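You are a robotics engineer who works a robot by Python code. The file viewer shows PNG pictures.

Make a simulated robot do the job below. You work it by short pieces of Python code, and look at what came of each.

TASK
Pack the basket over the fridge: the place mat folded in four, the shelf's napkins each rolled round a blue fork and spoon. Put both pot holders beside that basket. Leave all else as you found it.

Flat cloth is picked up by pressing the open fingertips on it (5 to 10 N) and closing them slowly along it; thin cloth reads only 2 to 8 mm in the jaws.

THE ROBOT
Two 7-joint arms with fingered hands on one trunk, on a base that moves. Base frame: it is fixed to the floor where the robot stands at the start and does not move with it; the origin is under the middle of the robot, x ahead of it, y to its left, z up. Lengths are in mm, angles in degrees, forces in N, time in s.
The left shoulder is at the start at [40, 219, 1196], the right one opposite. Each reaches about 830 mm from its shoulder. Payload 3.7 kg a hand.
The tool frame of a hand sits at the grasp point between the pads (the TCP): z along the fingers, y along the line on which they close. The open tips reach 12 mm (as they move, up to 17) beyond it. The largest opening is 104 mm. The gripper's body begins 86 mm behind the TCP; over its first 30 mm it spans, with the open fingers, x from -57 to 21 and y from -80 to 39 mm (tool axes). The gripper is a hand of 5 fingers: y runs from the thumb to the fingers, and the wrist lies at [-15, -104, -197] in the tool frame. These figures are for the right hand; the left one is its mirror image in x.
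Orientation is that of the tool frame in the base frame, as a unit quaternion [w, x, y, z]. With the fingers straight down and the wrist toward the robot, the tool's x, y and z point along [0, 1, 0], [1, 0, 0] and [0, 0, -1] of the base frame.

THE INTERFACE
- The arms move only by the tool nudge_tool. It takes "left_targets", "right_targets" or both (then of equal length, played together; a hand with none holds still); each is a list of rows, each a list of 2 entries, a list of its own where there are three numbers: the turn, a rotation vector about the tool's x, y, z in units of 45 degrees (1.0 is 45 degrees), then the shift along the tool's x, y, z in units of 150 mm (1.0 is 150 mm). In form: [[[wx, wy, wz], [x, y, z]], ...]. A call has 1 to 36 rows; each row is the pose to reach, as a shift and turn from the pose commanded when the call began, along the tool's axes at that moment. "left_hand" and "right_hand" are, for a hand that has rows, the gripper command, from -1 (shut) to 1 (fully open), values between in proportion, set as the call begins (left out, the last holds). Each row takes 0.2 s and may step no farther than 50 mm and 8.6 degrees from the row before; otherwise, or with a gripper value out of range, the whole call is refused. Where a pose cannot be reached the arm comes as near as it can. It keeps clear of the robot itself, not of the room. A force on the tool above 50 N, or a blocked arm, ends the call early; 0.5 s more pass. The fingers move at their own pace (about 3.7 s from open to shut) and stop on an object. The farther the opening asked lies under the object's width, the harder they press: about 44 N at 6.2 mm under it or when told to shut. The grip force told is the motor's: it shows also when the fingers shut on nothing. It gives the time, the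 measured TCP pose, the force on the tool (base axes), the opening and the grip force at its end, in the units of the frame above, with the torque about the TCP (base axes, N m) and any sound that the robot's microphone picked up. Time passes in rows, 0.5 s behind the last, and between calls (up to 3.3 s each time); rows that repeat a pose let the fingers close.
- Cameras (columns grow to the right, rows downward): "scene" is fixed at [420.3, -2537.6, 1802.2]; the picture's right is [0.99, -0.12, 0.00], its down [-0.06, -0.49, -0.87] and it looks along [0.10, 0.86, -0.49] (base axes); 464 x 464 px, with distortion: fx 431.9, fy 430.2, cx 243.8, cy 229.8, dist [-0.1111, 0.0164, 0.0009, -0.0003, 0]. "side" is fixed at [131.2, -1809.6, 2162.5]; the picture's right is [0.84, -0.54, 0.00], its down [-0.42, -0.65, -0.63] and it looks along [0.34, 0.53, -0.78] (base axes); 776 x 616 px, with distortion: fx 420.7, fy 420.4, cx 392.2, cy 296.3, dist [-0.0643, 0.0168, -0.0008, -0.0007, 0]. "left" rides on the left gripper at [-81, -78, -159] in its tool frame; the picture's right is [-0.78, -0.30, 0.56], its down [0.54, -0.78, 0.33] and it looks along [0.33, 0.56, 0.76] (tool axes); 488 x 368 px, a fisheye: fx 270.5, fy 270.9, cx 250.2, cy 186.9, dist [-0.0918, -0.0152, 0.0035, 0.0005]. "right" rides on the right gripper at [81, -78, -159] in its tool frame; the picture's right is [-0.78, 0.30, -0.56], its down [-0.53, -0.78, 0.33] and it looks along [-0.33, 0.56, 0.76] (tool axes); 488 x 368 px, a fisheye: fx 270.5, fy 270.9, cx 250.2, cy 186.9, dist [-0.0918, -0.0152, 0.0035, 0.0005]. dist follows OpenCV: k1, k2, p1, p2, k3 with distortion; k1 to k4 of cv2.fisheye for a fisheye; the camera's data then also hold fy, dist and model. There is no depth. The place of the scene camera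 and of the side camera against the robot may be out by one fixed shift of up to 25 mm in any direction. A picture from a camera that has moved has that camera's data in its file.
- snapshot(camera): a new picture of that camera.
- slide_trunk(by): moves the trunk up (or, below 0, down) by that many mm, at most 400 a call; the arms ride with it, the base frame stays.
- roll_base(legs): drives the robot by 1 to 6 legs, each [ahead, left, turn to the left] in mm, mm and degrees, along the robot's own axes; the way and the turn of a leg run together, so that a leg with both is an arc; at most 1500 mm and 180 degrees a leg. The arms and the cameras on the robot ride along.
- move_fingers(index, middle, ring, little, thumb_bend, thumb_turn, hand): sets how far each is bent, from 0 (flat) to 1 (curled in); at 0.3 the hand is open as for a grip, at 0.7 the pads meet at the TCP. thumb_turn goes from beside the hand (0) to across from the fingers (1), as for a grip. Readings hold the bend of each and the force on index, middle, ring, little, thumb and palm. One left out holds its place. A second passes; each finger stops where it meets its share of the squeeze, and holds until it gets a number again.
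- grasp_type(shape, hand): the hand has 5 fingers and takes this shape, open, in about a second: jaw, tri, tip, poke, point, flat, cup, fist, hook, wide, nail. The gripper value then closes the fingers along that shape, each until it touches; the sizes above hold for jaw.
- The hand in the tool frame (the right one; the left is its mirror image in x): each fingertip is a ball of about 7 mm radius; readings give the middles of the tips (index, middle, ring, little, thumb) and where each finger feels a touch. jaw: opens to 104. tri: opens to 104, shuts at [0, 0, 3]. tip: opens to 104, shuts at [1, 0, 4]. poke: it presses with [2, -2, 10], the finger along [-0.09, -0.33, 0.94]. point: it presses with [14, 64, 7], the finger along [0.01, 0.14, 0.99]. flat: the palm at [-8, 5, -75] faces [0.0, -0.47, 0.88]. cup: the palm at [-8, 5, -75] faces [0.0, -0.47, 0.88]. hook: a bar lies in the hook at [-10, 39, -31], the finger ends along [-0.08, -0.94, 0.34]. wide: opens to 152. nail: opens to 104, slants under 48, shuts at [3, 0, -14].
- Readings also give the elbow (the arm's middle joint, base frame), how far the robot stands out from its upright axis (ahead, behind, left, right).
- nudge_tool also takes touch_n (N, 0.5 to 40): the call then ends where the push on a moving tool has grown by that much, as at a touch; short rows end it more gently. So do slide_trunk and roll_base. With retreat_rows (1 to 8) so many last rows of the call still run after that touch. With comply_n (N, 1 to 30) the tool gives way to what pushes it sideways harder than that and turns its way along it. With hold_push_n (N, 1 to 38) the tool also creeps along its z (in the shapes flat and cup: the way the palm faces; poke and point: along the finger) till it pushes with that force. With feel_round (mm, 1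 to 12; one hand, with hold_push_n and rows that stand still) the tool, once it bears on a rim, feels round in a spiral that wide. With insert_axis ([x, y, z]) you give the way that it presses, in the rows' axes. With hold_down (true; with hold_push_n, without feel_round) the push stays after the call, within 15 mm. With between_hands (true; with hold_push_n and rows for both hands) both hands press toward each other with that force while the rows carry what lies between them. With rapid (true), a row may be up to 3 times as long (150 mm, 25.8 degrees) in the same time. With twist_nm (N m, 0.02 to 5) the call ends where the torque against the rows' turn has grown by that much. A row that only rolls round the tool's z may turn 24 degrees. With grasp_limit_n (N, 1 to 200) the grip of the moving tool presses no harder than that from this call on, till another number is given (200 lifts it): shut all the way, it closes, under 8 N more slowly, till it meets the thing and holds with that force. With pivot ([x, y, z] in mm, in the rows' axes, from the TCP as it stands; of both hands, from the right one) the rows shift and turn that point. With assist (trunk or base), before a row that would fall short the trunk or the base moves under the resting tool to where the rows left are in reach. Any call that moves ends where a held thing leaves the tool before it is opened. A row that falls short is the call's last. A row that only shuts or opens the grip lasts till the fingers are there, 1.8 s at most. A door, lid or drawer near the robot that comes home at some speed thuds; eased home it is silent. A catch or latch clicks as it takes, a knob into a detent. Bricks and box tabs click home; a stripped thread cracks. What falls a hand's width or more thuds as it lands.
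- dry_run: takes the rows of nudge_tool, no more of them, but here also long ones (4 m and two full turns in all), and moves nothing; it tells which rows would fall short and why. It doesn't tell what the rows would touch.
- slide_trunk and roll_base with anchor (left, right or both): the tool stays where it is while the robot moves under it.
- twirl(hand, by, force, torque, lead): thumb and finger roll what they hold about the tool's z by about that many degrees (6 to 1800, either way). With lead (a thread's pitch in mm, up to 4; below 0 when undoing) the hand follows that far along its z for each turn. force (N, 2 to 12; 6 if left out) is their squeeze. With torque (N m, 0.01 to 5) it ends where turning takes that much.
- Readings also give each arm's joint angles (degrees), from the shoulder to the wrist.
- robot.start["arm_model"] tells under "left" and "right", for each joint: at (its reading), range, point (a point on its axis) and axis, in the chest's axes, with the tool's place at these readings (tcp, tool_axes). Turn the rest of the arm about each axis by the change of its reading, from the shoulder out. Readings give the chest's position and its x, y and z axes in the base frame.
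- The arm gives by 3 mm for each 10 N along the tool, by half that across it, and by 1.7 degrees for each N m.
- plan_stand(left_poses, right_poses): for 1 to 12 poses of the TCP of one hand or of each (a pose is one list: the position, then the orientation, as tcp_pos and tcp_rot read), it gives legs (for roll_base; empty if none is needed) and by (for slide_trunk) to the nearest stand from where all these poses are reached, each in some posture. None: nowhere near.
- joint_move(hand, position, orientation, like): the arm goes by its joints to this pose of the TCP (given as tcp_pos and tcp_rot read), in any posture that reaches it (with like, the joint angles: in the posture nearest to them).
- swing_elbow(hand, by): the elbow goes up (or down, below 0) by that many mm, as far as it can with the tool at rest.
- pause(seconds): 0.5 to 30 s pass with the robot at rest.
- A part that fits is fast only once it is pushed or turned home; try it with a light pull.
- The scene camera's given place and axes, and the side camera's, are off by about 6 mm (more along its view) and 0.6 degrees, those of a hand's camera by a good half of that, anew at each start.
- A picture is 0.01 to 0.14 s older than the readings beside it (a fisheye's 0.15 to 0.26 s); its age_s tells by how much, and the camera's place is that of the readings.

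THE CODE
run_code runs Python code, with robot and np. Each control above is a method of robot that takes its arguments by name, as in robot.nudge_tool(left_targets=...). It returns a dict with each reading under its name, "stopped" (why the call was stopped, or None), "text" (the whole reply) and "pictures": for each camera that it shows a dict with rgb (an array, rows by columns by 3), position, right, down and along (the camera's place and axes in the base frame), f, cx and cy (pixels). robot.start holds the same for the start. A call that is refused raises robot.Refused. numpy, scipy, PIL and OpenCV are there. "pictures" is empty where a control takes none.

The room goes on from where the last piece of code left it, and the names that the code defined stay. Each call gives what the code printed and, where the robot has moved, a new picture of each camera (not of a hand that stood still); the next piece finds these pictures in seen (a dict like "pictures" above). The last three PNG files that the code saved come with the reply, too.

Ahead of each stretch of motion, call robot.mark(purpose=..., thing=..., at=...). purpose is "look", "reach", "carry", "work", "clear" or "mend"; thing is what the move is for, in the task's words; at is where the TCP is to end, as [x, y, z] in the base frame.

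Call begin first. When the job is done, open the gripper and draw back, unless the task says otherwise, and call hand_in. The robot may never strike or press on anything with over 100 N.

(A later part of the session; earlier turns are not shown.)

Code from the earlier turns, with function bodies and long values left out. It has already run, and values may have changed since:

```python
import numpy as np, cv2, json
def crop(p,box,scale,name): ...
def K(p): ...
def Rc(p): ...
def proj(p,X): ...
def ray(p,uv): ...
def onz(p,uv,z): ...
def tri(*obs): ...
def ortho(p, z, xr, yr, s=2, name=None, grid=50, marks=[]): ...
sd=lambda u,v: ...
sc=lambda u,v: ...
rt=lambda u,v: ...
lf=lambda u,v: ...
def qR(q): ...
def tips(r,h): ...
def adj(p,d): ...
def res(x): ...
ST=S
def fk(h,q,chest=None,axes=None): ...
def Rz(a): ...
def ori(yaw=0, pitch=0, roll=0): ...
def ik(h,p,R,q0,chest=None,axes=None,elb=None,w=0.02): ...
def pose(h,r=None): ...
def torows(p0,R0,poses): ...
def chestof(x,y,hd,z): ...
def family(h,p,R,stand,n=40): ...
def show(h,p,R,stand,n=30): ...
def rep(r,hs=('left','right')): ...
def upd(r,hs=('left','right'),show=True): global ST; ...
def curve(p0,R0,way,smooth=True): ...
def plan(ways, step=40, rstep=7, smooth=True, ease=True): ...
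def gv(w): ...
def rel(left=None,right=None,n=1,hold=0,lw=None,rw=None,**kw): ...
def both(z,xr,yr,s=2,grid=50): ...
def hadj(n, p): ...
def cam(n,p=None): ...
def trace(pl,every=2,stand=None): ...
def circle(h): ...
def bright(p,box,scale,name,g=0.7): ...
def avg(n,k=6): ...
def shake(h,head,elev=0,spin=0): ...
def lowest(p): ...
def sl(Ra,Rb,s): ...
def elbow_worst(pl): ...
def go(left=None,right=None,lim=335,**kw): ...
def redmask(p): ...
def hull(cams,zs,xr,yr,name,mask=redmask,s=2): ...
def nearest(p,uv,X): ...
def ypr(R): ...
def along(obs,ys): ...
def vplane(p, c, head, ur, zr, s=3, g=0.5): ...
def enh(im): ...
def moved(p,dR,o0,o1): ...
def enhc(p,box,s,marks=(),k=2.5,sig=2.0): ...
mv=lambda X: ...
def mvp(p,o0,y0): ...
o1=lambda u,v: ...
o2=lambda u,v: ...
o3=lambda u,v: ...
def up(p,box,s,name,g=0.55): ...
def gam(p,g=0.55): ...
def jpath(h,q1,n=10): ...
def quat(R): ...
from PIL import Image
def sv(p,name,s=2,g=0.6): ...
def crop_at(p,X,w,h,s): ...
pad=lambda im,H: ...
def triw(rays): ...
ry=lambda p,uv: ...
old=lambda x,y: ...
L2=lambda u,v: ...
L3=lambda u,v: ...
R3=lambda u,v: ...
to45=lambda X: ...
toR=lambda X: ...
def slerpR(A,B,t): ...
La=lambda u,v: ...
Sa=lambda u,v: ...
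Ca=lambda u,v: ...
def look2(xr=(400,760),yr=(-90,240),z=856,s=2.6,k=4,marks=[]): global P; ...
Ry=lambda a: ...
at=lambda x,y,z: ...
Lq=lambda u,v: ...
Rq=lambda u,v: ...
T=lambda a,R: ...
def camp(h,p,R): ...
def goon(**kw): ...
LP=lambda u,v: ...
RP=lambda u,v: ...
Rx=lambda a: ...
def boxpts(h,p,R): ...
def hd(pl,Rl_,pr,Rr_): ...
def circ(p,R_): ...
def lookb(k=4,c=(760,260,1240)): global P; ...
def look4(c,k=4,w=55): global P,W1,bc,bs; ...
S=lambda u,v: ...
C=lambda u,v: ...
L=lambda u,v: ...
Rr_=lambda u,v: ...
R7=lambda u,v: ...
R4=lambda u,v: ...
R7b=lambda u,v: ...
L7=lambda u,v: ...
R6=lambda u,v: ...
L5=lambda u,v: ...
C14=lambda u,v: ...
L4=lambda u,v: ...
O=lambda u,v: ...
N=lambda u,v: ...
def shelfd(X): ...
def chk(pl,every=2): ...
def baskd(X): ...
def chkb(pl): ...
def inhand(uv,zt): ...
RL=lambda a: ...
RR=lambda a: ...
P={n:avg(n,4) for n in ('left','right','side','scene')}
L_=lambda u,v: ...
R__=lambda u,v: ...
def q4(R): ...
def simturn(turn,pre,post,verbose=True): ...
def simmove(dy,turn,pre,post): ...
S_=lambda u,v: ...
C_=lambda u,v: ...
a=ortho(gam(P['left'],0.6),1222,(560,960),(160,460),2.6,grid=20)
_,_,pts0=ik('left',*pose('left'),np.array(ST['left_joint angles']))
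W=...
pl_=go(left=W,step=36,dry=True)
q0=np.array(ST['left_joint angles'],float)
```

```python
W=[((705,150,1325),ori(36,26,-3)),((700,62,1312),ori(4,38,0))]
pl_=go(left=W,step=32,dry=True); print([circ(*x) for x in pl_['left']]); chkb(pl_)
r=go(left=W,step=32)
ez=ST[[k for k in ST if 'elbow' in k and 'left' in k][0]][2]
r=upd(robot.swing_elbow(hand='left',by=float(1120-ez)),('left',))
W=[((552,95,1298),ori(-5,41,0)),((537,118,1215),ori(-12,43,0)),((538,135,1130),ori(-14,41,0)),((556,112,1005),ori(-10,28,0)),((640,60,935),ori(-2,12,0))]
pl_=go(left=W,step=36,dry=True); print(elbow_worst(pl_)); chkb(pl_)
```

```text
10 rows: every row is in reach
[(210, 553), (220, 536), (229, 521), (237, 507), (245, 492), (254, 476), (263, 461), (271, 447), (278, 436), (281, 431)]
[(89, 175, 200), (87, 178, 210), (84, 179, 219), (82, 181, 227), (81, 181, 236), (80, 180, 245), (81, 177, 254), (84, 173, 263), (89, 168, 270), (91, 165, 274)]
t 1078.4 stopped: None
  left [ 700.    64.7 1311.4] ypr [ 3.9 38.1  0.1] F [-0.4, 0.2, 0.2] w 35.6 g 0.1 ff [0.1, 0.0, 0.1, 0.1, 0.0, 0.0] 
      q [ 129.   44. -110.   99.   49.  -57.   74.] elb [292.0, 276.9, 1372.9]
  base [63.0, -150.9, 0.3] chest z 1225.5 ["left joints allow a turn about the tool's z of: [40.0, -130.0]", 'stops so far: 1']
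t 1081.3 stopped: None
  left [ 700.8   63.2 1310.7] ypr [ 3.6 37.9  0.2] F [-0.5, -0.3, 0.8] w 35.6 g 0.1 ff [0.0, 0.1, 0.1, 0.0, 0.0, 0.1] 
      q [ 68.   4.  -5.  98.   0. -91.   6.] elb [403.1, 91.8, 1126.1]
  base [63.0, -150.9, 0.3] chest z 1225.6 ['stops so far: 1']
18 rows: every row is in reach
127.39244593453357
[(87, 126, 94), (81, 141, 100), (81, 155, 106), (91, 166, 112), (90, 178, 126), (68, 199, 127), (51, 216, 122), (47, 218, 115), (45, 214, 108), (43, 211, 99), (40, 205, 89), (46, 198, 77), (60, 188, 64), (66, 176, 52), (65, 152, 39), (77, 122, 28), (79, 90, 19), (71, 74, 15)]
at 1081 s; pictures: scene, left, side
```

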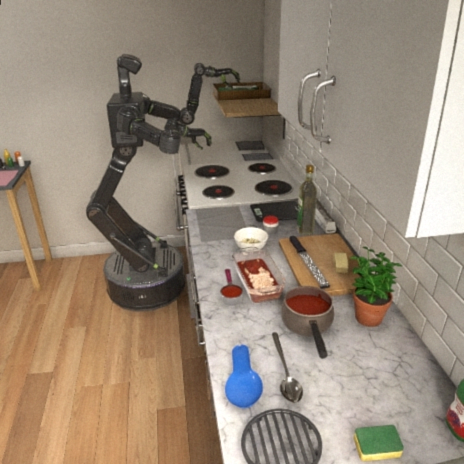

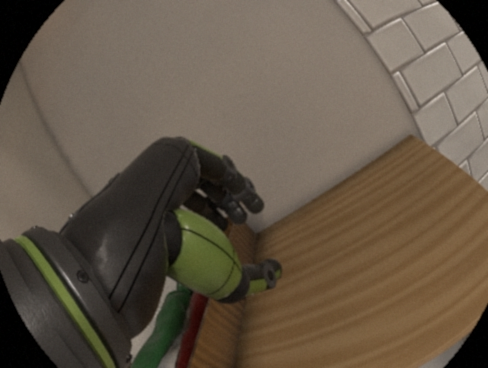

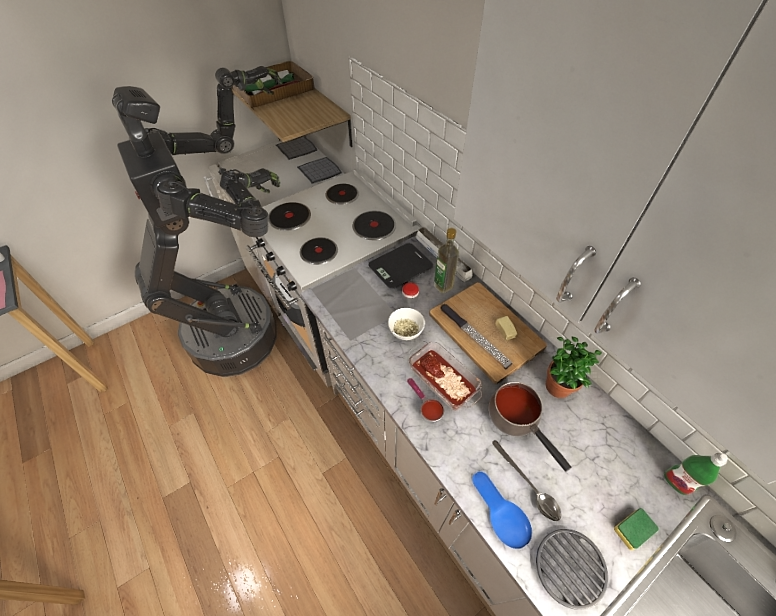

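```python
P={n:avg(n,4) for n in ('left','right','side')}
a=ortho(gam(P['left'],0.7),1192.5,(580,980),(-170,230),2.0,grid=50)
b=ortho(gam(P['right'],0.7),853,(680,960),(-140,420),2.0,grid=50)
c=ortho(gam(P['side'],0.8),853,(680,960),(-140,420),2.0,grid=50)
Image.fromarray(enh(a)).save('o.png'); Image.fromarray(np.vstack([enh(b),enh(c)])).save('o2.png')
chk(pl_,2)
```

```text
l [ 684.   65. 1311.] [ 67.   5.  -4. 102.   2. -94.   6.] 0.0 E [ 402.   95. 1119.] W [ 479.   69. 1401.] shelf 117 126 zmin 1312
l [ 616.   75. 1308.] [  63.    7.   -0.  118.    7. -104.    4.] 0.0 E [ 394.  106. 1103.] W [ 410.   90. 1395.] shelf 118 155 zmin 1309
l [ 552.   95. 1298.] [  60.   10.    8.  131.   19. -113.    2.] 0.0 E [ 383.  126. 1087.] W [ 346.  128. 1378.] shelf 136 178 zmin 1297
l [ 538.  114. 1234.] [  45.    8.   20.  136.   30. -106.   -7.] 0.0 E [ 338.  122. 1019.] W [ 334.  167. 1309.] shelf 85 216 zmin 1232
l [ 537.  130. 1168.] [ 32.   6.  28. 136.  37. -97. -16.] 0.0 E [285. 109. 968.] W [ 337.  192. 1245.] shelf 45 218 zmin 1166
l [ 540.  133. 1100.] [ 22.   2.  30. 134.  37. -91. -23.] 0.0 E [237.  89. 939.] W [ 344.  194. 1191.] shelf 40 205 zmin 1101
l [ 549.  121. 1033.] [ 15.  -2.  25. 131.  29. -85. -26.] 0.0 E [204.  65. 925.] W [ 363.  172. 1147.] shelf 60 188 zmin 1040
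l [575.  98. 975.] [ 15.  -6.  18. 123.  14. -81. -23.] 0.0 E [206.  40. 927.] W [ 407.  135. 1118.] shelf 65 152 zmin 989
l [626.  68. 941.] [ 23. -10.  12. 107.  -0. -79. -17.] 0.0 E [244.  19. 945.] W [ 478.   91. 1107.] shelf 79 90 zmin 961
l [640.  60. 935.] [ 26. -10.  11. 103.  -3. -78. -15.] 0.0 E [256.  15. 952.] W [ 497.   80. 1106.] shelf 71 74 zmin 957
at 1081 s; pictures: o.png, o2.png
```

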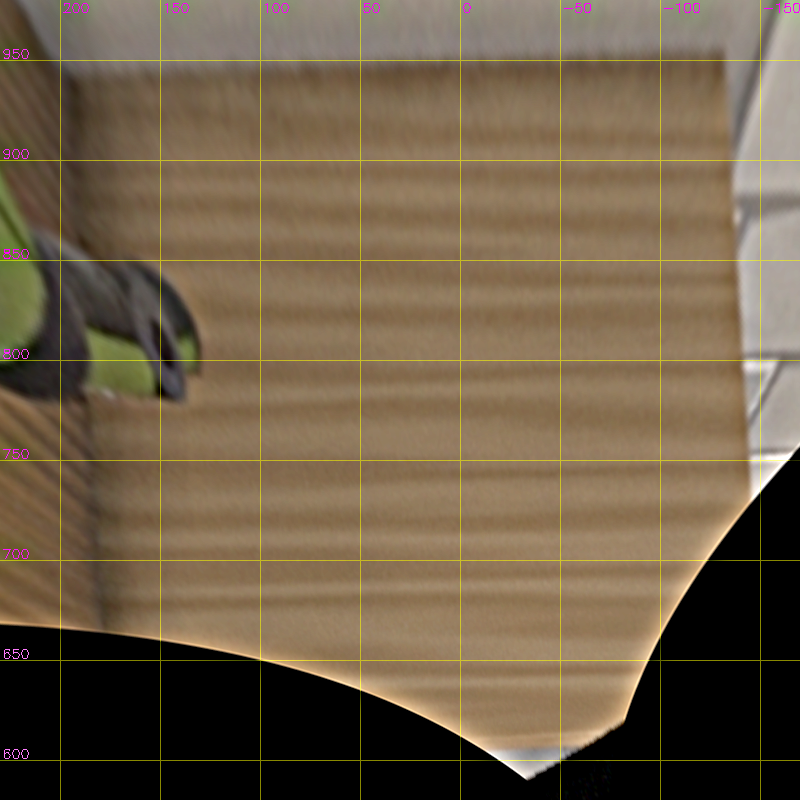

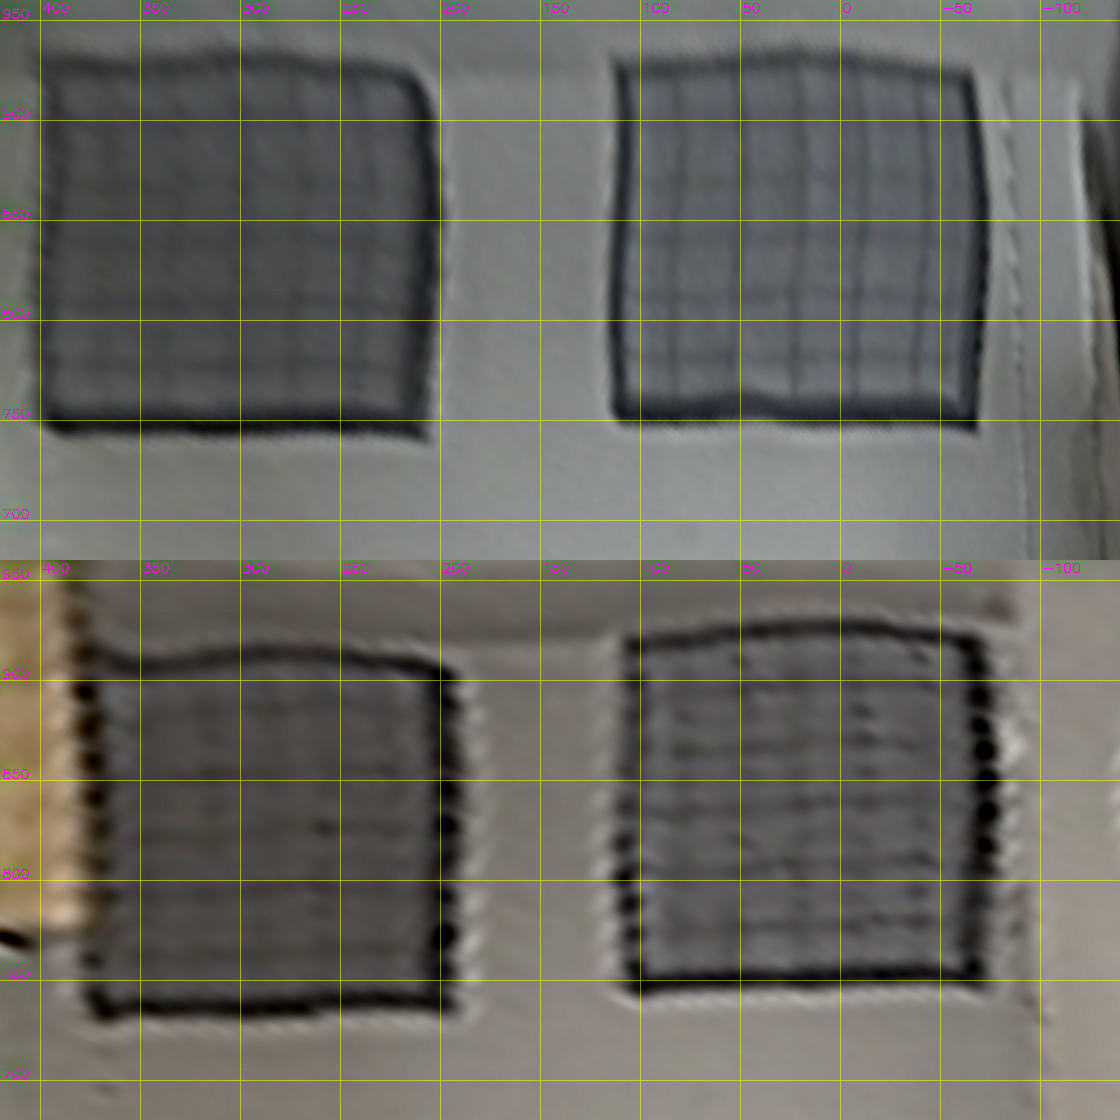

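```python
W=[((552,95,1298),ori(-5,42,0)),((537,118,1215),ori(-12,43,0)),((538,135,1130),ori(-14,41,0)),((556,112,1005),ori(-10,28,0)),((640,60,932),ori(-2,13,0)),((725,28,900),ori(1,6,0))]
pl_=go(left=W,step=36,dry=True); print(elbow_worst(pl_)); chkb(pl_)
r=go(left=W,step=36)
P={n:avg(n,4) for n in ('left','right')}
sv(P['left'],'l.png',2,0.6)
a=ortho(gam(P['left'],0.6),853,(680,960),(-120,160),2.6,grid=20); Image.fromarray(enh(a)).save('o.png')
```

```text
20 rows: every row is in reach
123.82137929516723
[(87, 126, 94), (80, 142, 100), (81, 157, 106), (92, 169, 113), (87, 183, 121), (63, 203, 120), (49, 219, 114), (47, 216, 108), (44, 213, 100), (42, 209, 90), (43, 202, 78), (51, 193, 65), (66, 182, 52), (65, 163, 38), (71, 135, 25), (86, 105, 14), (75, 74, 7), (60, 51, 5), (57, 37, 6), (59, 34, 7)]
t 1085.8 stopped: None
  left [725.1  27.1 900.1] ypr [1.4 5.8 0. ] F [-0.4, -0.6, 0.3] w 35.6 g 0.1 ff [0.0, 0.1, 0.0, 0.0, 0.0, 0.0] 
      q [ 43.  12. -24.  73.  11. -69.  21.] elb [328.2, 126.0, 1011.0]
  base [63.0, -150.9, 0.3] chest z 1225.8 ["left joints allow a turn about the tool's z of: [70.0, -80.0]", 'stops so far: 1']
at 1086 s; pictures: scene, left, side, l.png, o.png
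```

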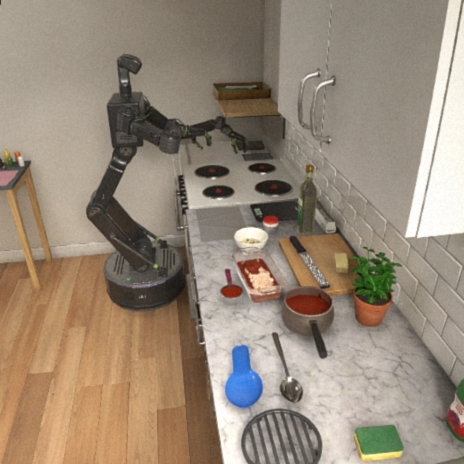

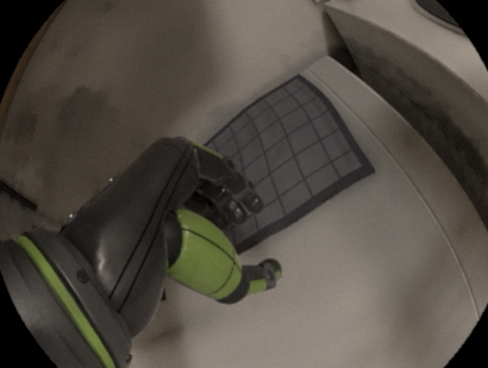

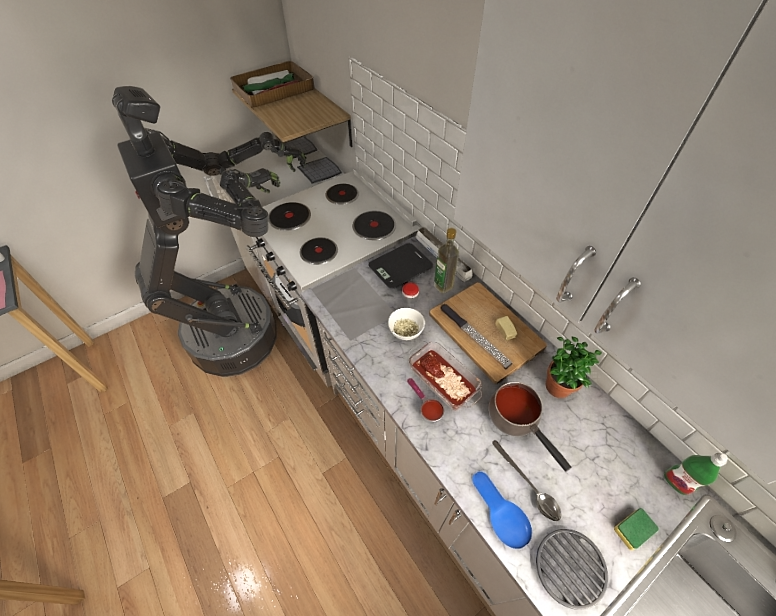

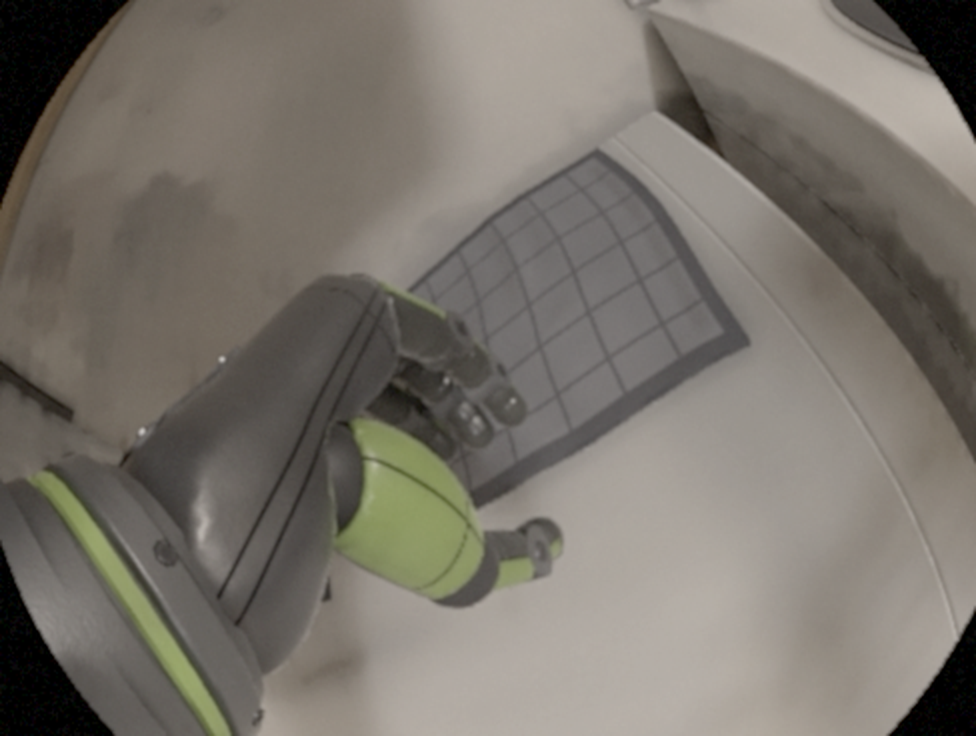

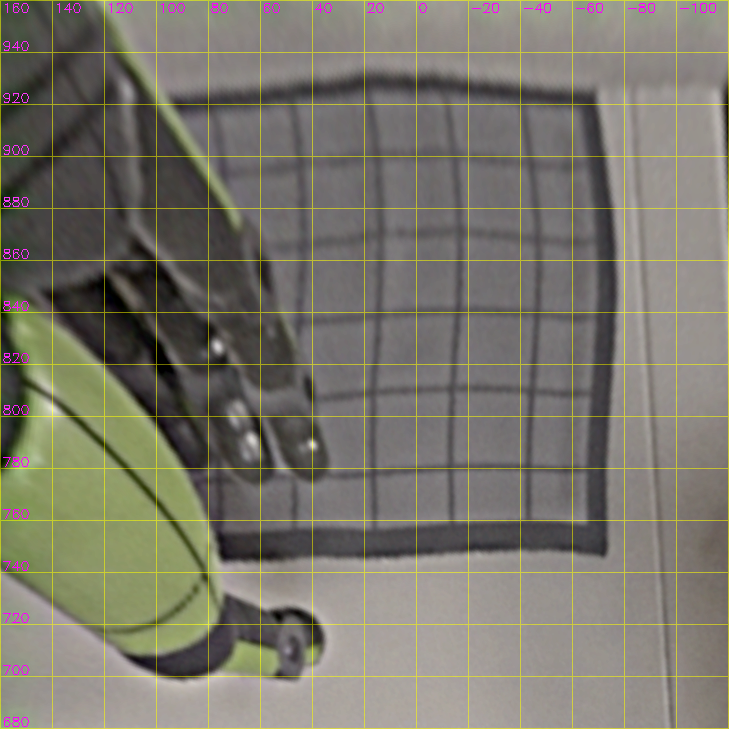

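```python
robot.mark(purpose='reach',thing='pot holder',at=[783,13,865])
W=[((770,16,888),ori(1,2,0)),((783,13,878),ori(1,1,0))]
pl_=go(left=W,step=18,dry=True); print([circ(*x) for x in pl_['left']])
r=go(left=W,step=18,lw=39)
r=rel(left=(0,0,-17),n=2,touch_n=3)
r=rel(left=(0,0,0),hold=2,hold_push_n=7)
print(tips(ST,'left').round(1))
P={n:avg(n,4) for n in ('left',)}
sv(P['left'],'l.png',2,0.6)
```

```text
5 rows: every row is in reach
[(205, 528), (186, 547), (163, 566), (135, 585), (119, 594)]
t 1087.2 stopped: None
  left [783.1  13.2 878.5] ypr [ 1.   1.1 -0. ] F [-0.6, -0.2, 0.6] w 38.2 g 0.0 ff [0.1, 0.0, 0.1, 0.2, 0.0, 0.0] 
      q [ 59.   4. -29.  38.  16. -56.  17.] elb [383.8, 85.1, 1079.0]
  base [63.0, -150.9, 0.3] chest z 1225.2 ["left joints allow a turn about the tool's z of: [30.0, -30.0]", 'stops so far: 1']
t 1088.7 stopped: stopped in row 2 (left hand): the force on the tool changed by as much as was asked; the commanded pose now lies on the row's line, as far along as the tool got
  left [784.4  12.8 864.9] ypr [ 1.   1.1 -0. ] F [-0.3, -0.4, 2.7] w 37.2 g 0.0 ff [0.0, 0.0, 0.1, 0.1, 0.0, 0.0] 
      q [ 59.   4. -29.  34.  16. -53.  17.] elb [385.1, 80.0, 1080.1]
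  base [63.0, -150.9, 0.3] chest z 1225.2 ["left joints allow a turn about the tool's z of: [20.0, -30.0]", 'stops so far: 1', "stopped in row 2 (left hand): the force on the tool changed by as much as was asked; the commanded pose now lies on the row's line, as far along as the tool got"]
t 1089.5 stopped: None
  left [784.3  13.3 864. ] ypr [1.  1.2 0.1] F [-0.2, 0.0, 6.3] w 38.5 g 0.1 ff [0.1, 0.0, 0.1, 0.0, 0.0, 0.0] 
      q [ 60.   4. -29.  34.  16. -53.  17.] elb [385.1, 80.0, 1080.1]
  base [63.0, -150.9, 0.3] chest z 1225.3 ["left joints allow a turn about the tool's z of: [20.0, -30.0]", 'stops so far: 1']
[[810.6   7.8 860.1]
 [811.   25.  861. ]
 [810.8  40.9 863.5]
 [812.5  55.8 876.6]
 [757.9  12.5 860.8]]
at 1089 s; pictures: scene, left, side, l.png
```

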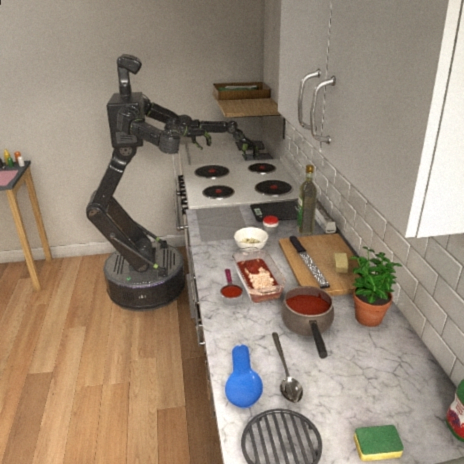

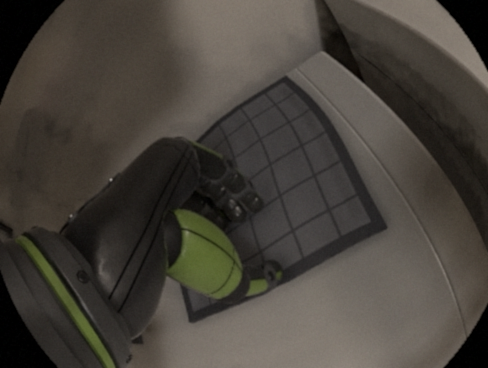

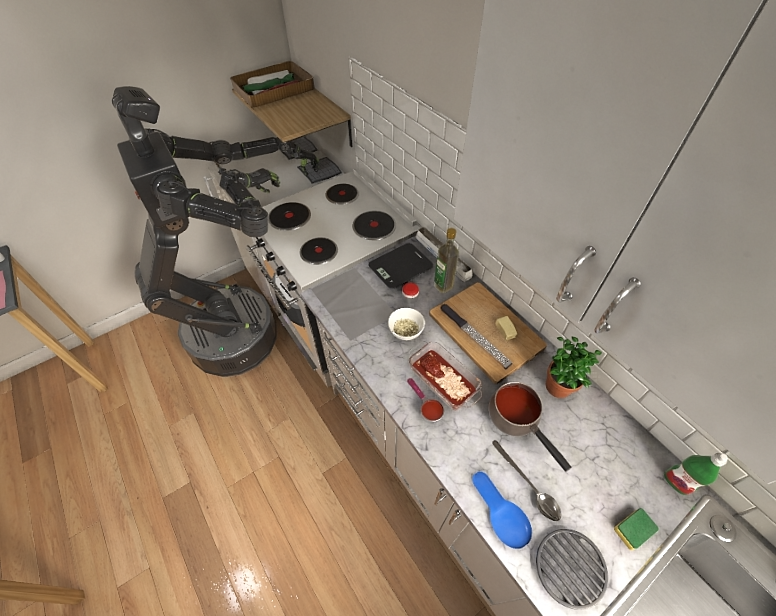

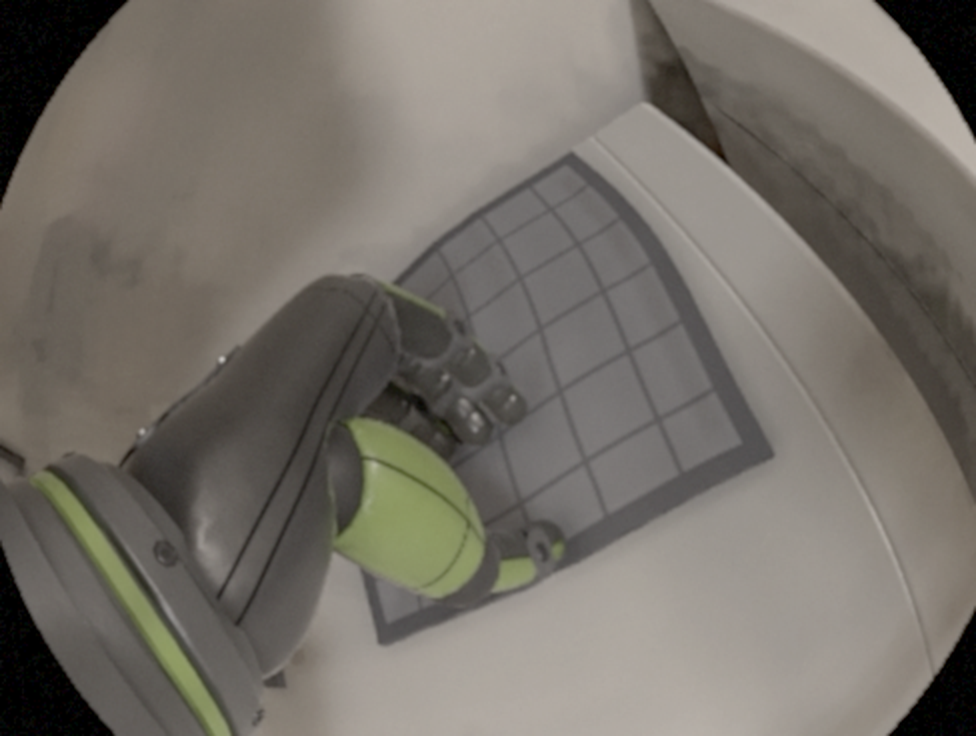

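```python
r=rel(left=(0,0,0),hold=8,hold_push_n=7,lw=0)
robot.mark(purpose='carry',thing='pot holder',at=[800,90,1207])
r=go(left=[((775,14,880),ori(1,3,0)),((735,20,900),ori(1,8,0))],step=14)
P={n:avg(n,4) for n in ('left','right')}
a=np.hstack([gam(P['left'],0.6)['rgb'],gam(P['right'],0.6)['rgb']]); Image.fromarray(a).resize((1952,736),Image.BICUBIC).save('h.png')
```

```text
t 1093.2 stopped: None
  left [784.3  12.5 864. ] ypr [ 1.   1.3 -0. ] F [-1.1, -0.5, 6.6] w 0.0 g 43.8 ff [0.1, 0.0, 0.0, 0.1, 0.0, 0.0] 
      q [ 60.   3. -29.  34.  16. -52.  17.] elb [384.9, 78.9, 1081.1]
  base [63.0, -150.9, 0.3] chest z 1225.3 ["left joints allow a turn about the tool's z of: [20.0, -30.0]", 'stops so far: 1']
t 1094.8 stopped: None
  left [734.1  21.9 896.6] ypr [ 1.1  7.8 -0.1] F [-0.2, -0.3, 0.6] w 0.0 g 44.0 ff [0.0, 0.0, 0.0, 0.0, 0.0, 0.0] 
      q [ 44.  13. -28.  71.  12. -65.  24.] elb [331.1, 131.0, 1014.1]
  base [63.0, -150.9, 0.3] chest z 1225.3 ["left joints allow a turn about the tool's z of: [70.0, -80.0]", 'stops so far: 1']
at 1095 s; pictures: scene, left, side, h.png
```

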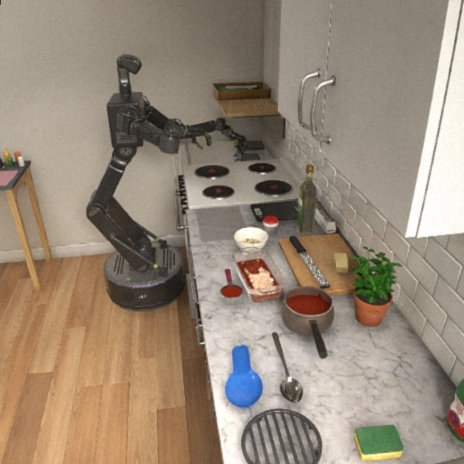

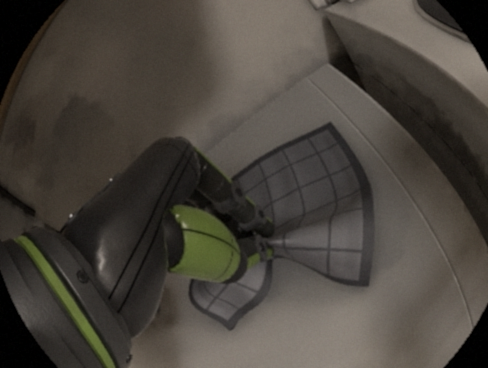

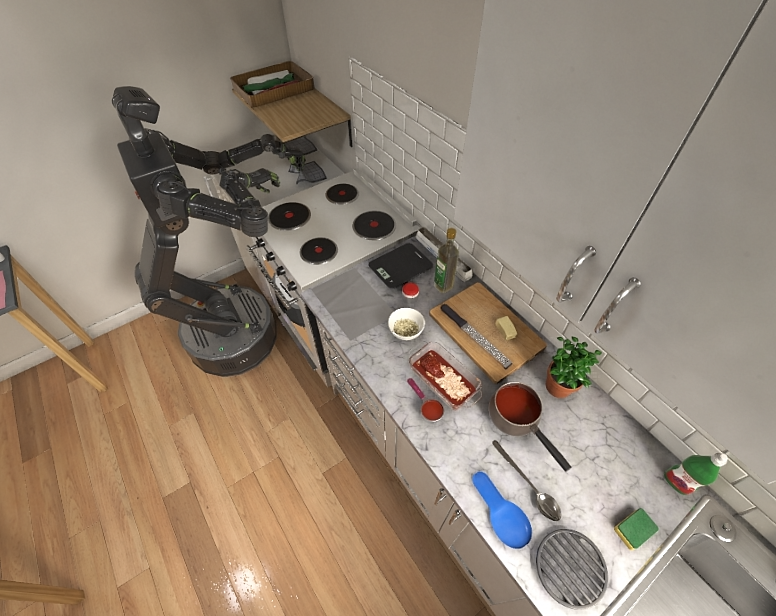

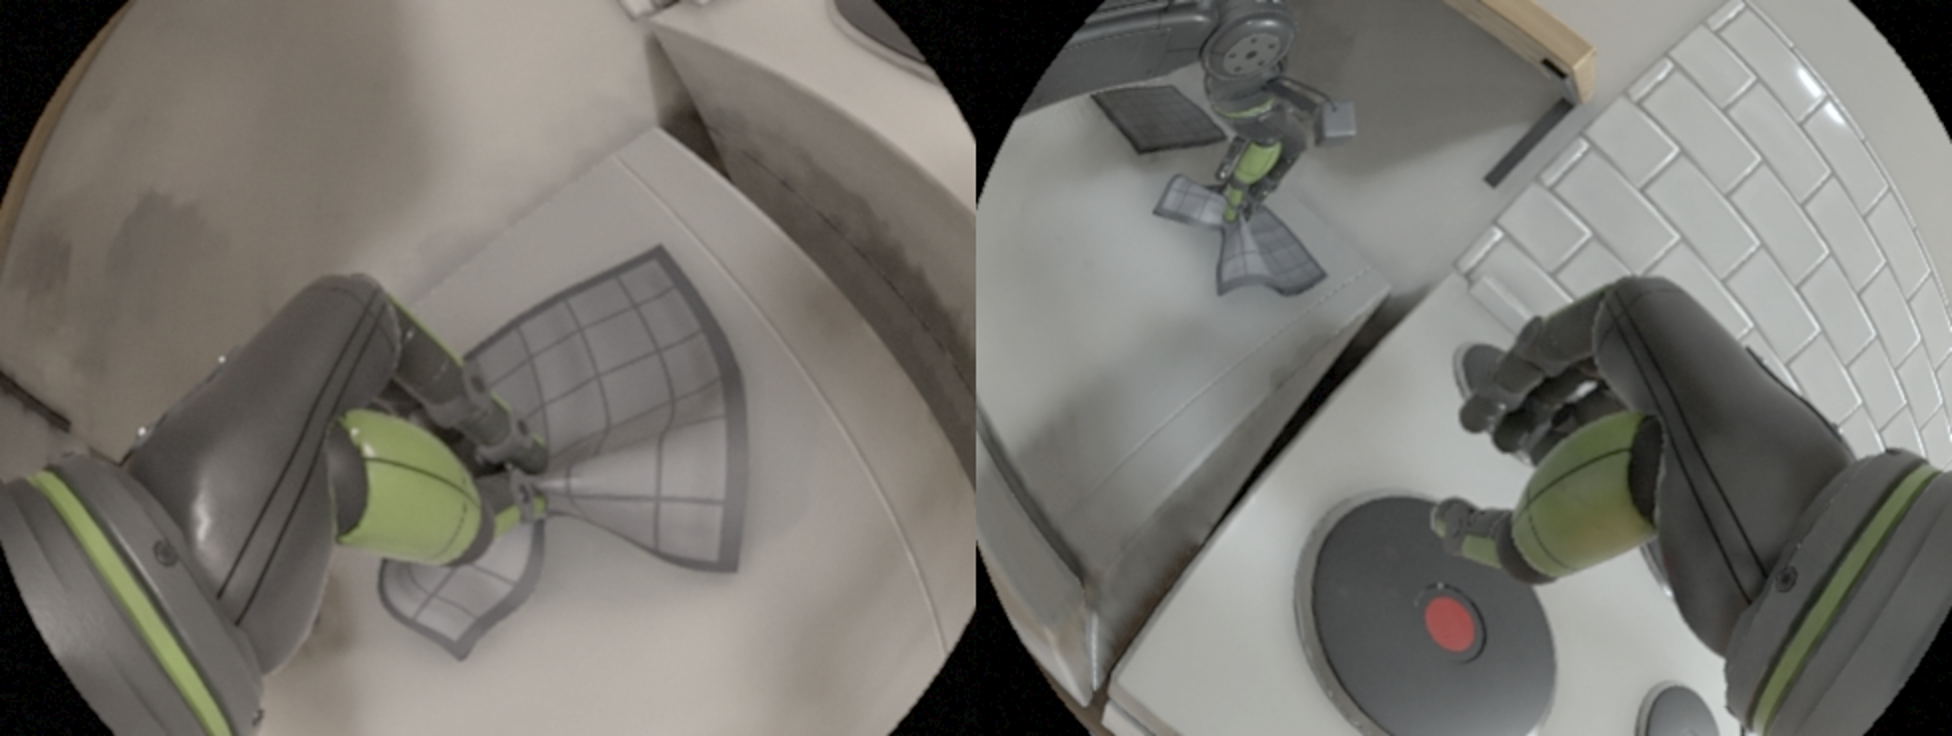

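```python
W=[((635,32,938),ori(0,12,0)),((535,32,1020),ori(-2,14,0)),((515,25,1160),ori(-3,18,0)),((522,35,1285),ori(0,21,0)),((565,55,1375),ori(1,33,0))]
pl_=go(left=W,step=34,dry=True); print(elbow_worst(pl_)); chkb(pl_)
r=go(left=W,step=34)
lookb(c=(620,60,1290))
```

```text
19 rows: every row is in reach
264.78129818661864
[(62, 40, 139), (57, 47, 156), (67, 64, 170), (75, 85, 182), (73, 109, 191), (59, 135, 199), (58, 160, 204), (62, 175, 205), (52, 187, 200), (53, 201, 194), (55, 208, 227), (64, 206, 247), (76, 201, 258), (96, 196, 263), (119, 196, 265), (131, 194, 263), (144, 194, 262), (160, 195, 261), (167, 195, 260)]
t 1099.1 stopped: None
  left [ 562.9   56.1 1374.5] ypr [ 0.7 33.3 -0.3] F [-0.3, -0.2, 0.2] w 0.0 g 43.5 ff [0.0, 0.0, 0.0, 0.1, 0.0, 0.0] 
      q [101.  45. -47. 114.  53. -99.  50.] elb [328.9, 282.9, 1285.0]
  base [63.0, -150.9, 0.3] chest z 1225.3 ["left joints allow a turn about the tool's z of: [200.0, -140.0]", 'stops so far: 1']
at 1100 s; pictures: scene, left, side, s.png, l.png
```

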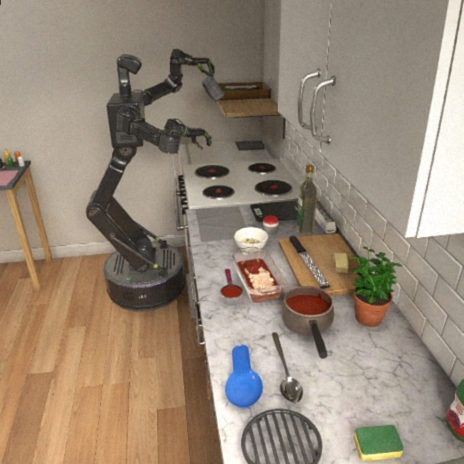

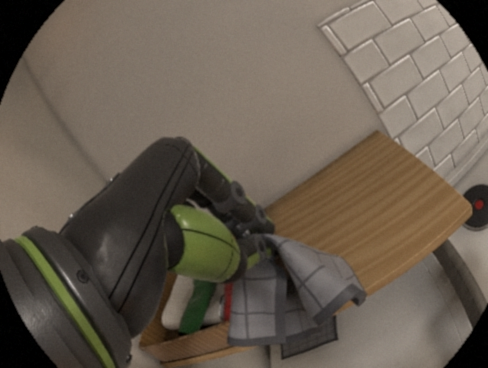

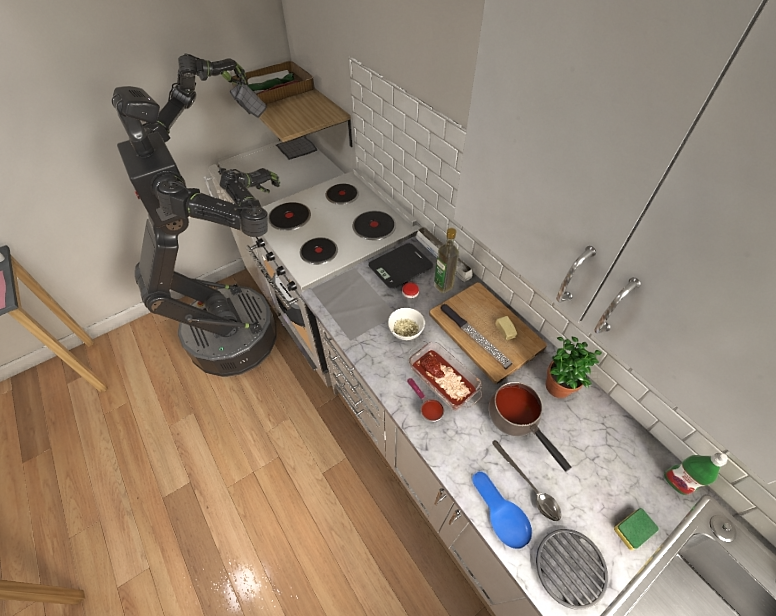

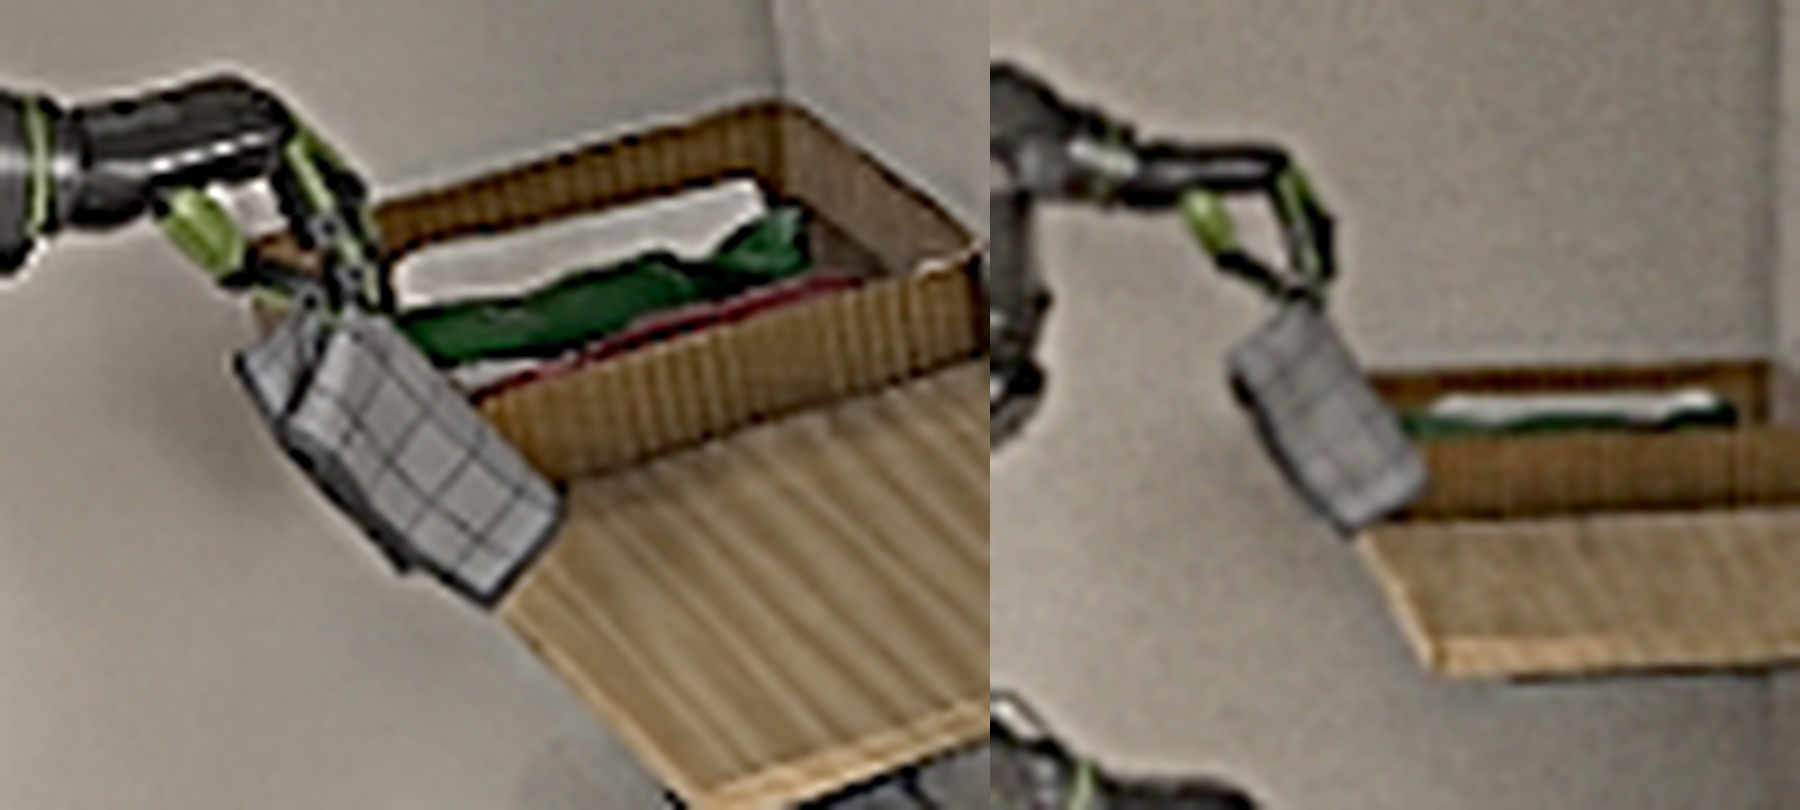

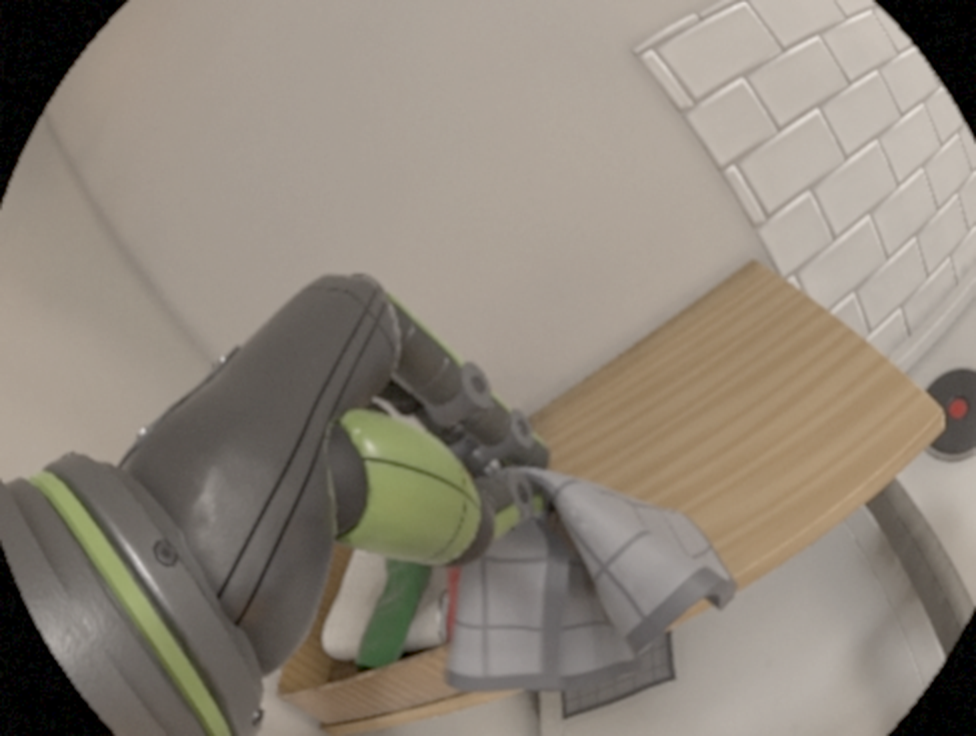

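```python
bs=crop_at(P['side'],(620,60,1290),55,45,8); bc=crop_at(P['scene'],(620,60,1290),45,45,8)
p0,R0=pose('left'); FL=[]
for nm,obs in (('far right corner',(S_(492,605),C_(1352,537))),('far mid',(S_(565,505),C_(1428,478))),('near right corner',(S_(285,420),C_(1228,355)))):
    X,e=tri(*obs); print(nm,X,e,(X-p0).round()); FL.append(X-p0)
W=[((700,68,1378),ori(2,36,0)),((835,78,1362),ori(2,40,0)),((852,78,1335),ori(2,40,0))]
W2=[((845,78,1295),ori(2,36,0)),((826,78,1250),ori(2,24,0)),((806,78,1216),ori(2,12,0))]
pl_=go(left=W+W2,step=30,dry=True); print(elbow_worst(pl_),[circ(*x) for x in pl_['left']]); chkb(pl_)
```

```text
far right corner [ 582.    20.7 1218.7] [1.5, 1.5] [  19.  -35. -156.]
far mid [ 632.6   29.4 1253.5] [0.6, 0.6] [  70.  -27. -121.]
near right corner [ 504.4    4.2 1340.7] [0.5, 0.5] [-58. -52. -34.]
17 rows: every row is in reach
277.36457227599766 [(309, 378), (302, 398), (293, 418), (284, 439), (273, 461), (261, 482), (247, 503), (232, 525), (214, 546), (193, 565), (178, 577), (183, 573), (191, 567), (189, 569), (185, 573), (176, 579), (171, 583)]
[(160, 215, 280), (150, 205, 273), (144, 194, 266), (143, 181, 258), (142, 167, 248), (141, 153, 237), (139, 140, 225), (136, 127, 211), (131, 115, 195), (125, 105, 176), (110, 92, 164), (88, 76, 168), (71, 65, 175), (61, 62, 174), (56, 61, 170), (48, 61, 162), (43, 62, 157)]
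at 1101 s; pictures: scene, side
```

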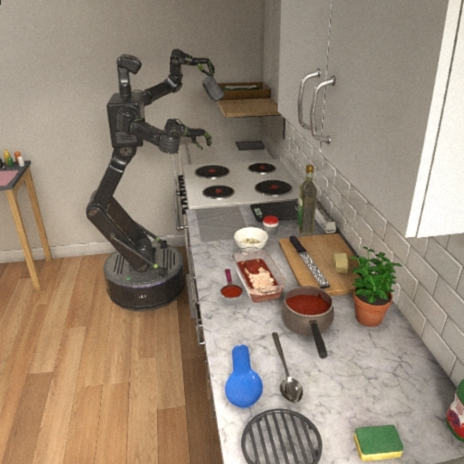

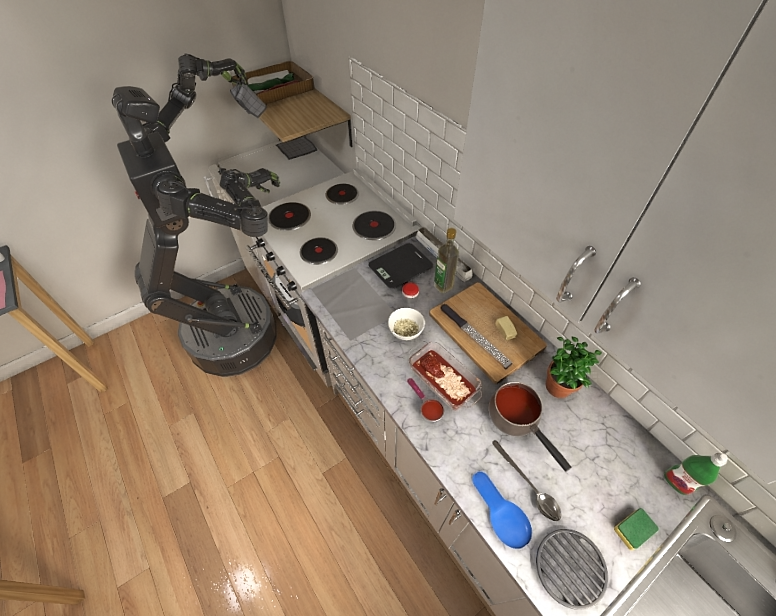

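```python
W=[((700,68,1380),ori(2,38,0)),((830,78,1368),ori(2,45,0)),((852,78,1342),ori(2,45,0)),((834,78,1302),ori(2,42,0))]
pl_=go(left=W,step=30,dry=True); print(elbow_worst(pl_))
r=go(left=W,step=28)
lookb(c=(850,80,1250))
```

```text
13 rows: every row is in reach
277.4644746276164
t 1104.4 stopped: None
  left [ 833.8   78.3 1302.3] ypr [ 2.4 42.1  0.1] F [-0.2, -0.3, 0.6] w 0.0 g 44.2 ff [0.0, 0.0, 0.1, 0.0, 0.0, 0.0] 
      q [ 90.  27. -56.  64.  30. -52.  38.] elb [391.1, 201.1, 1238.9]
  base [63.0, -150.9, 0.3] chest z 1225.3 ["left joints allow a turn about the tool's z of: [60.0, -70.0]", 'stops so far: 1']
at 1104 s; pictures: scene, left, side, s.png, l.png
```

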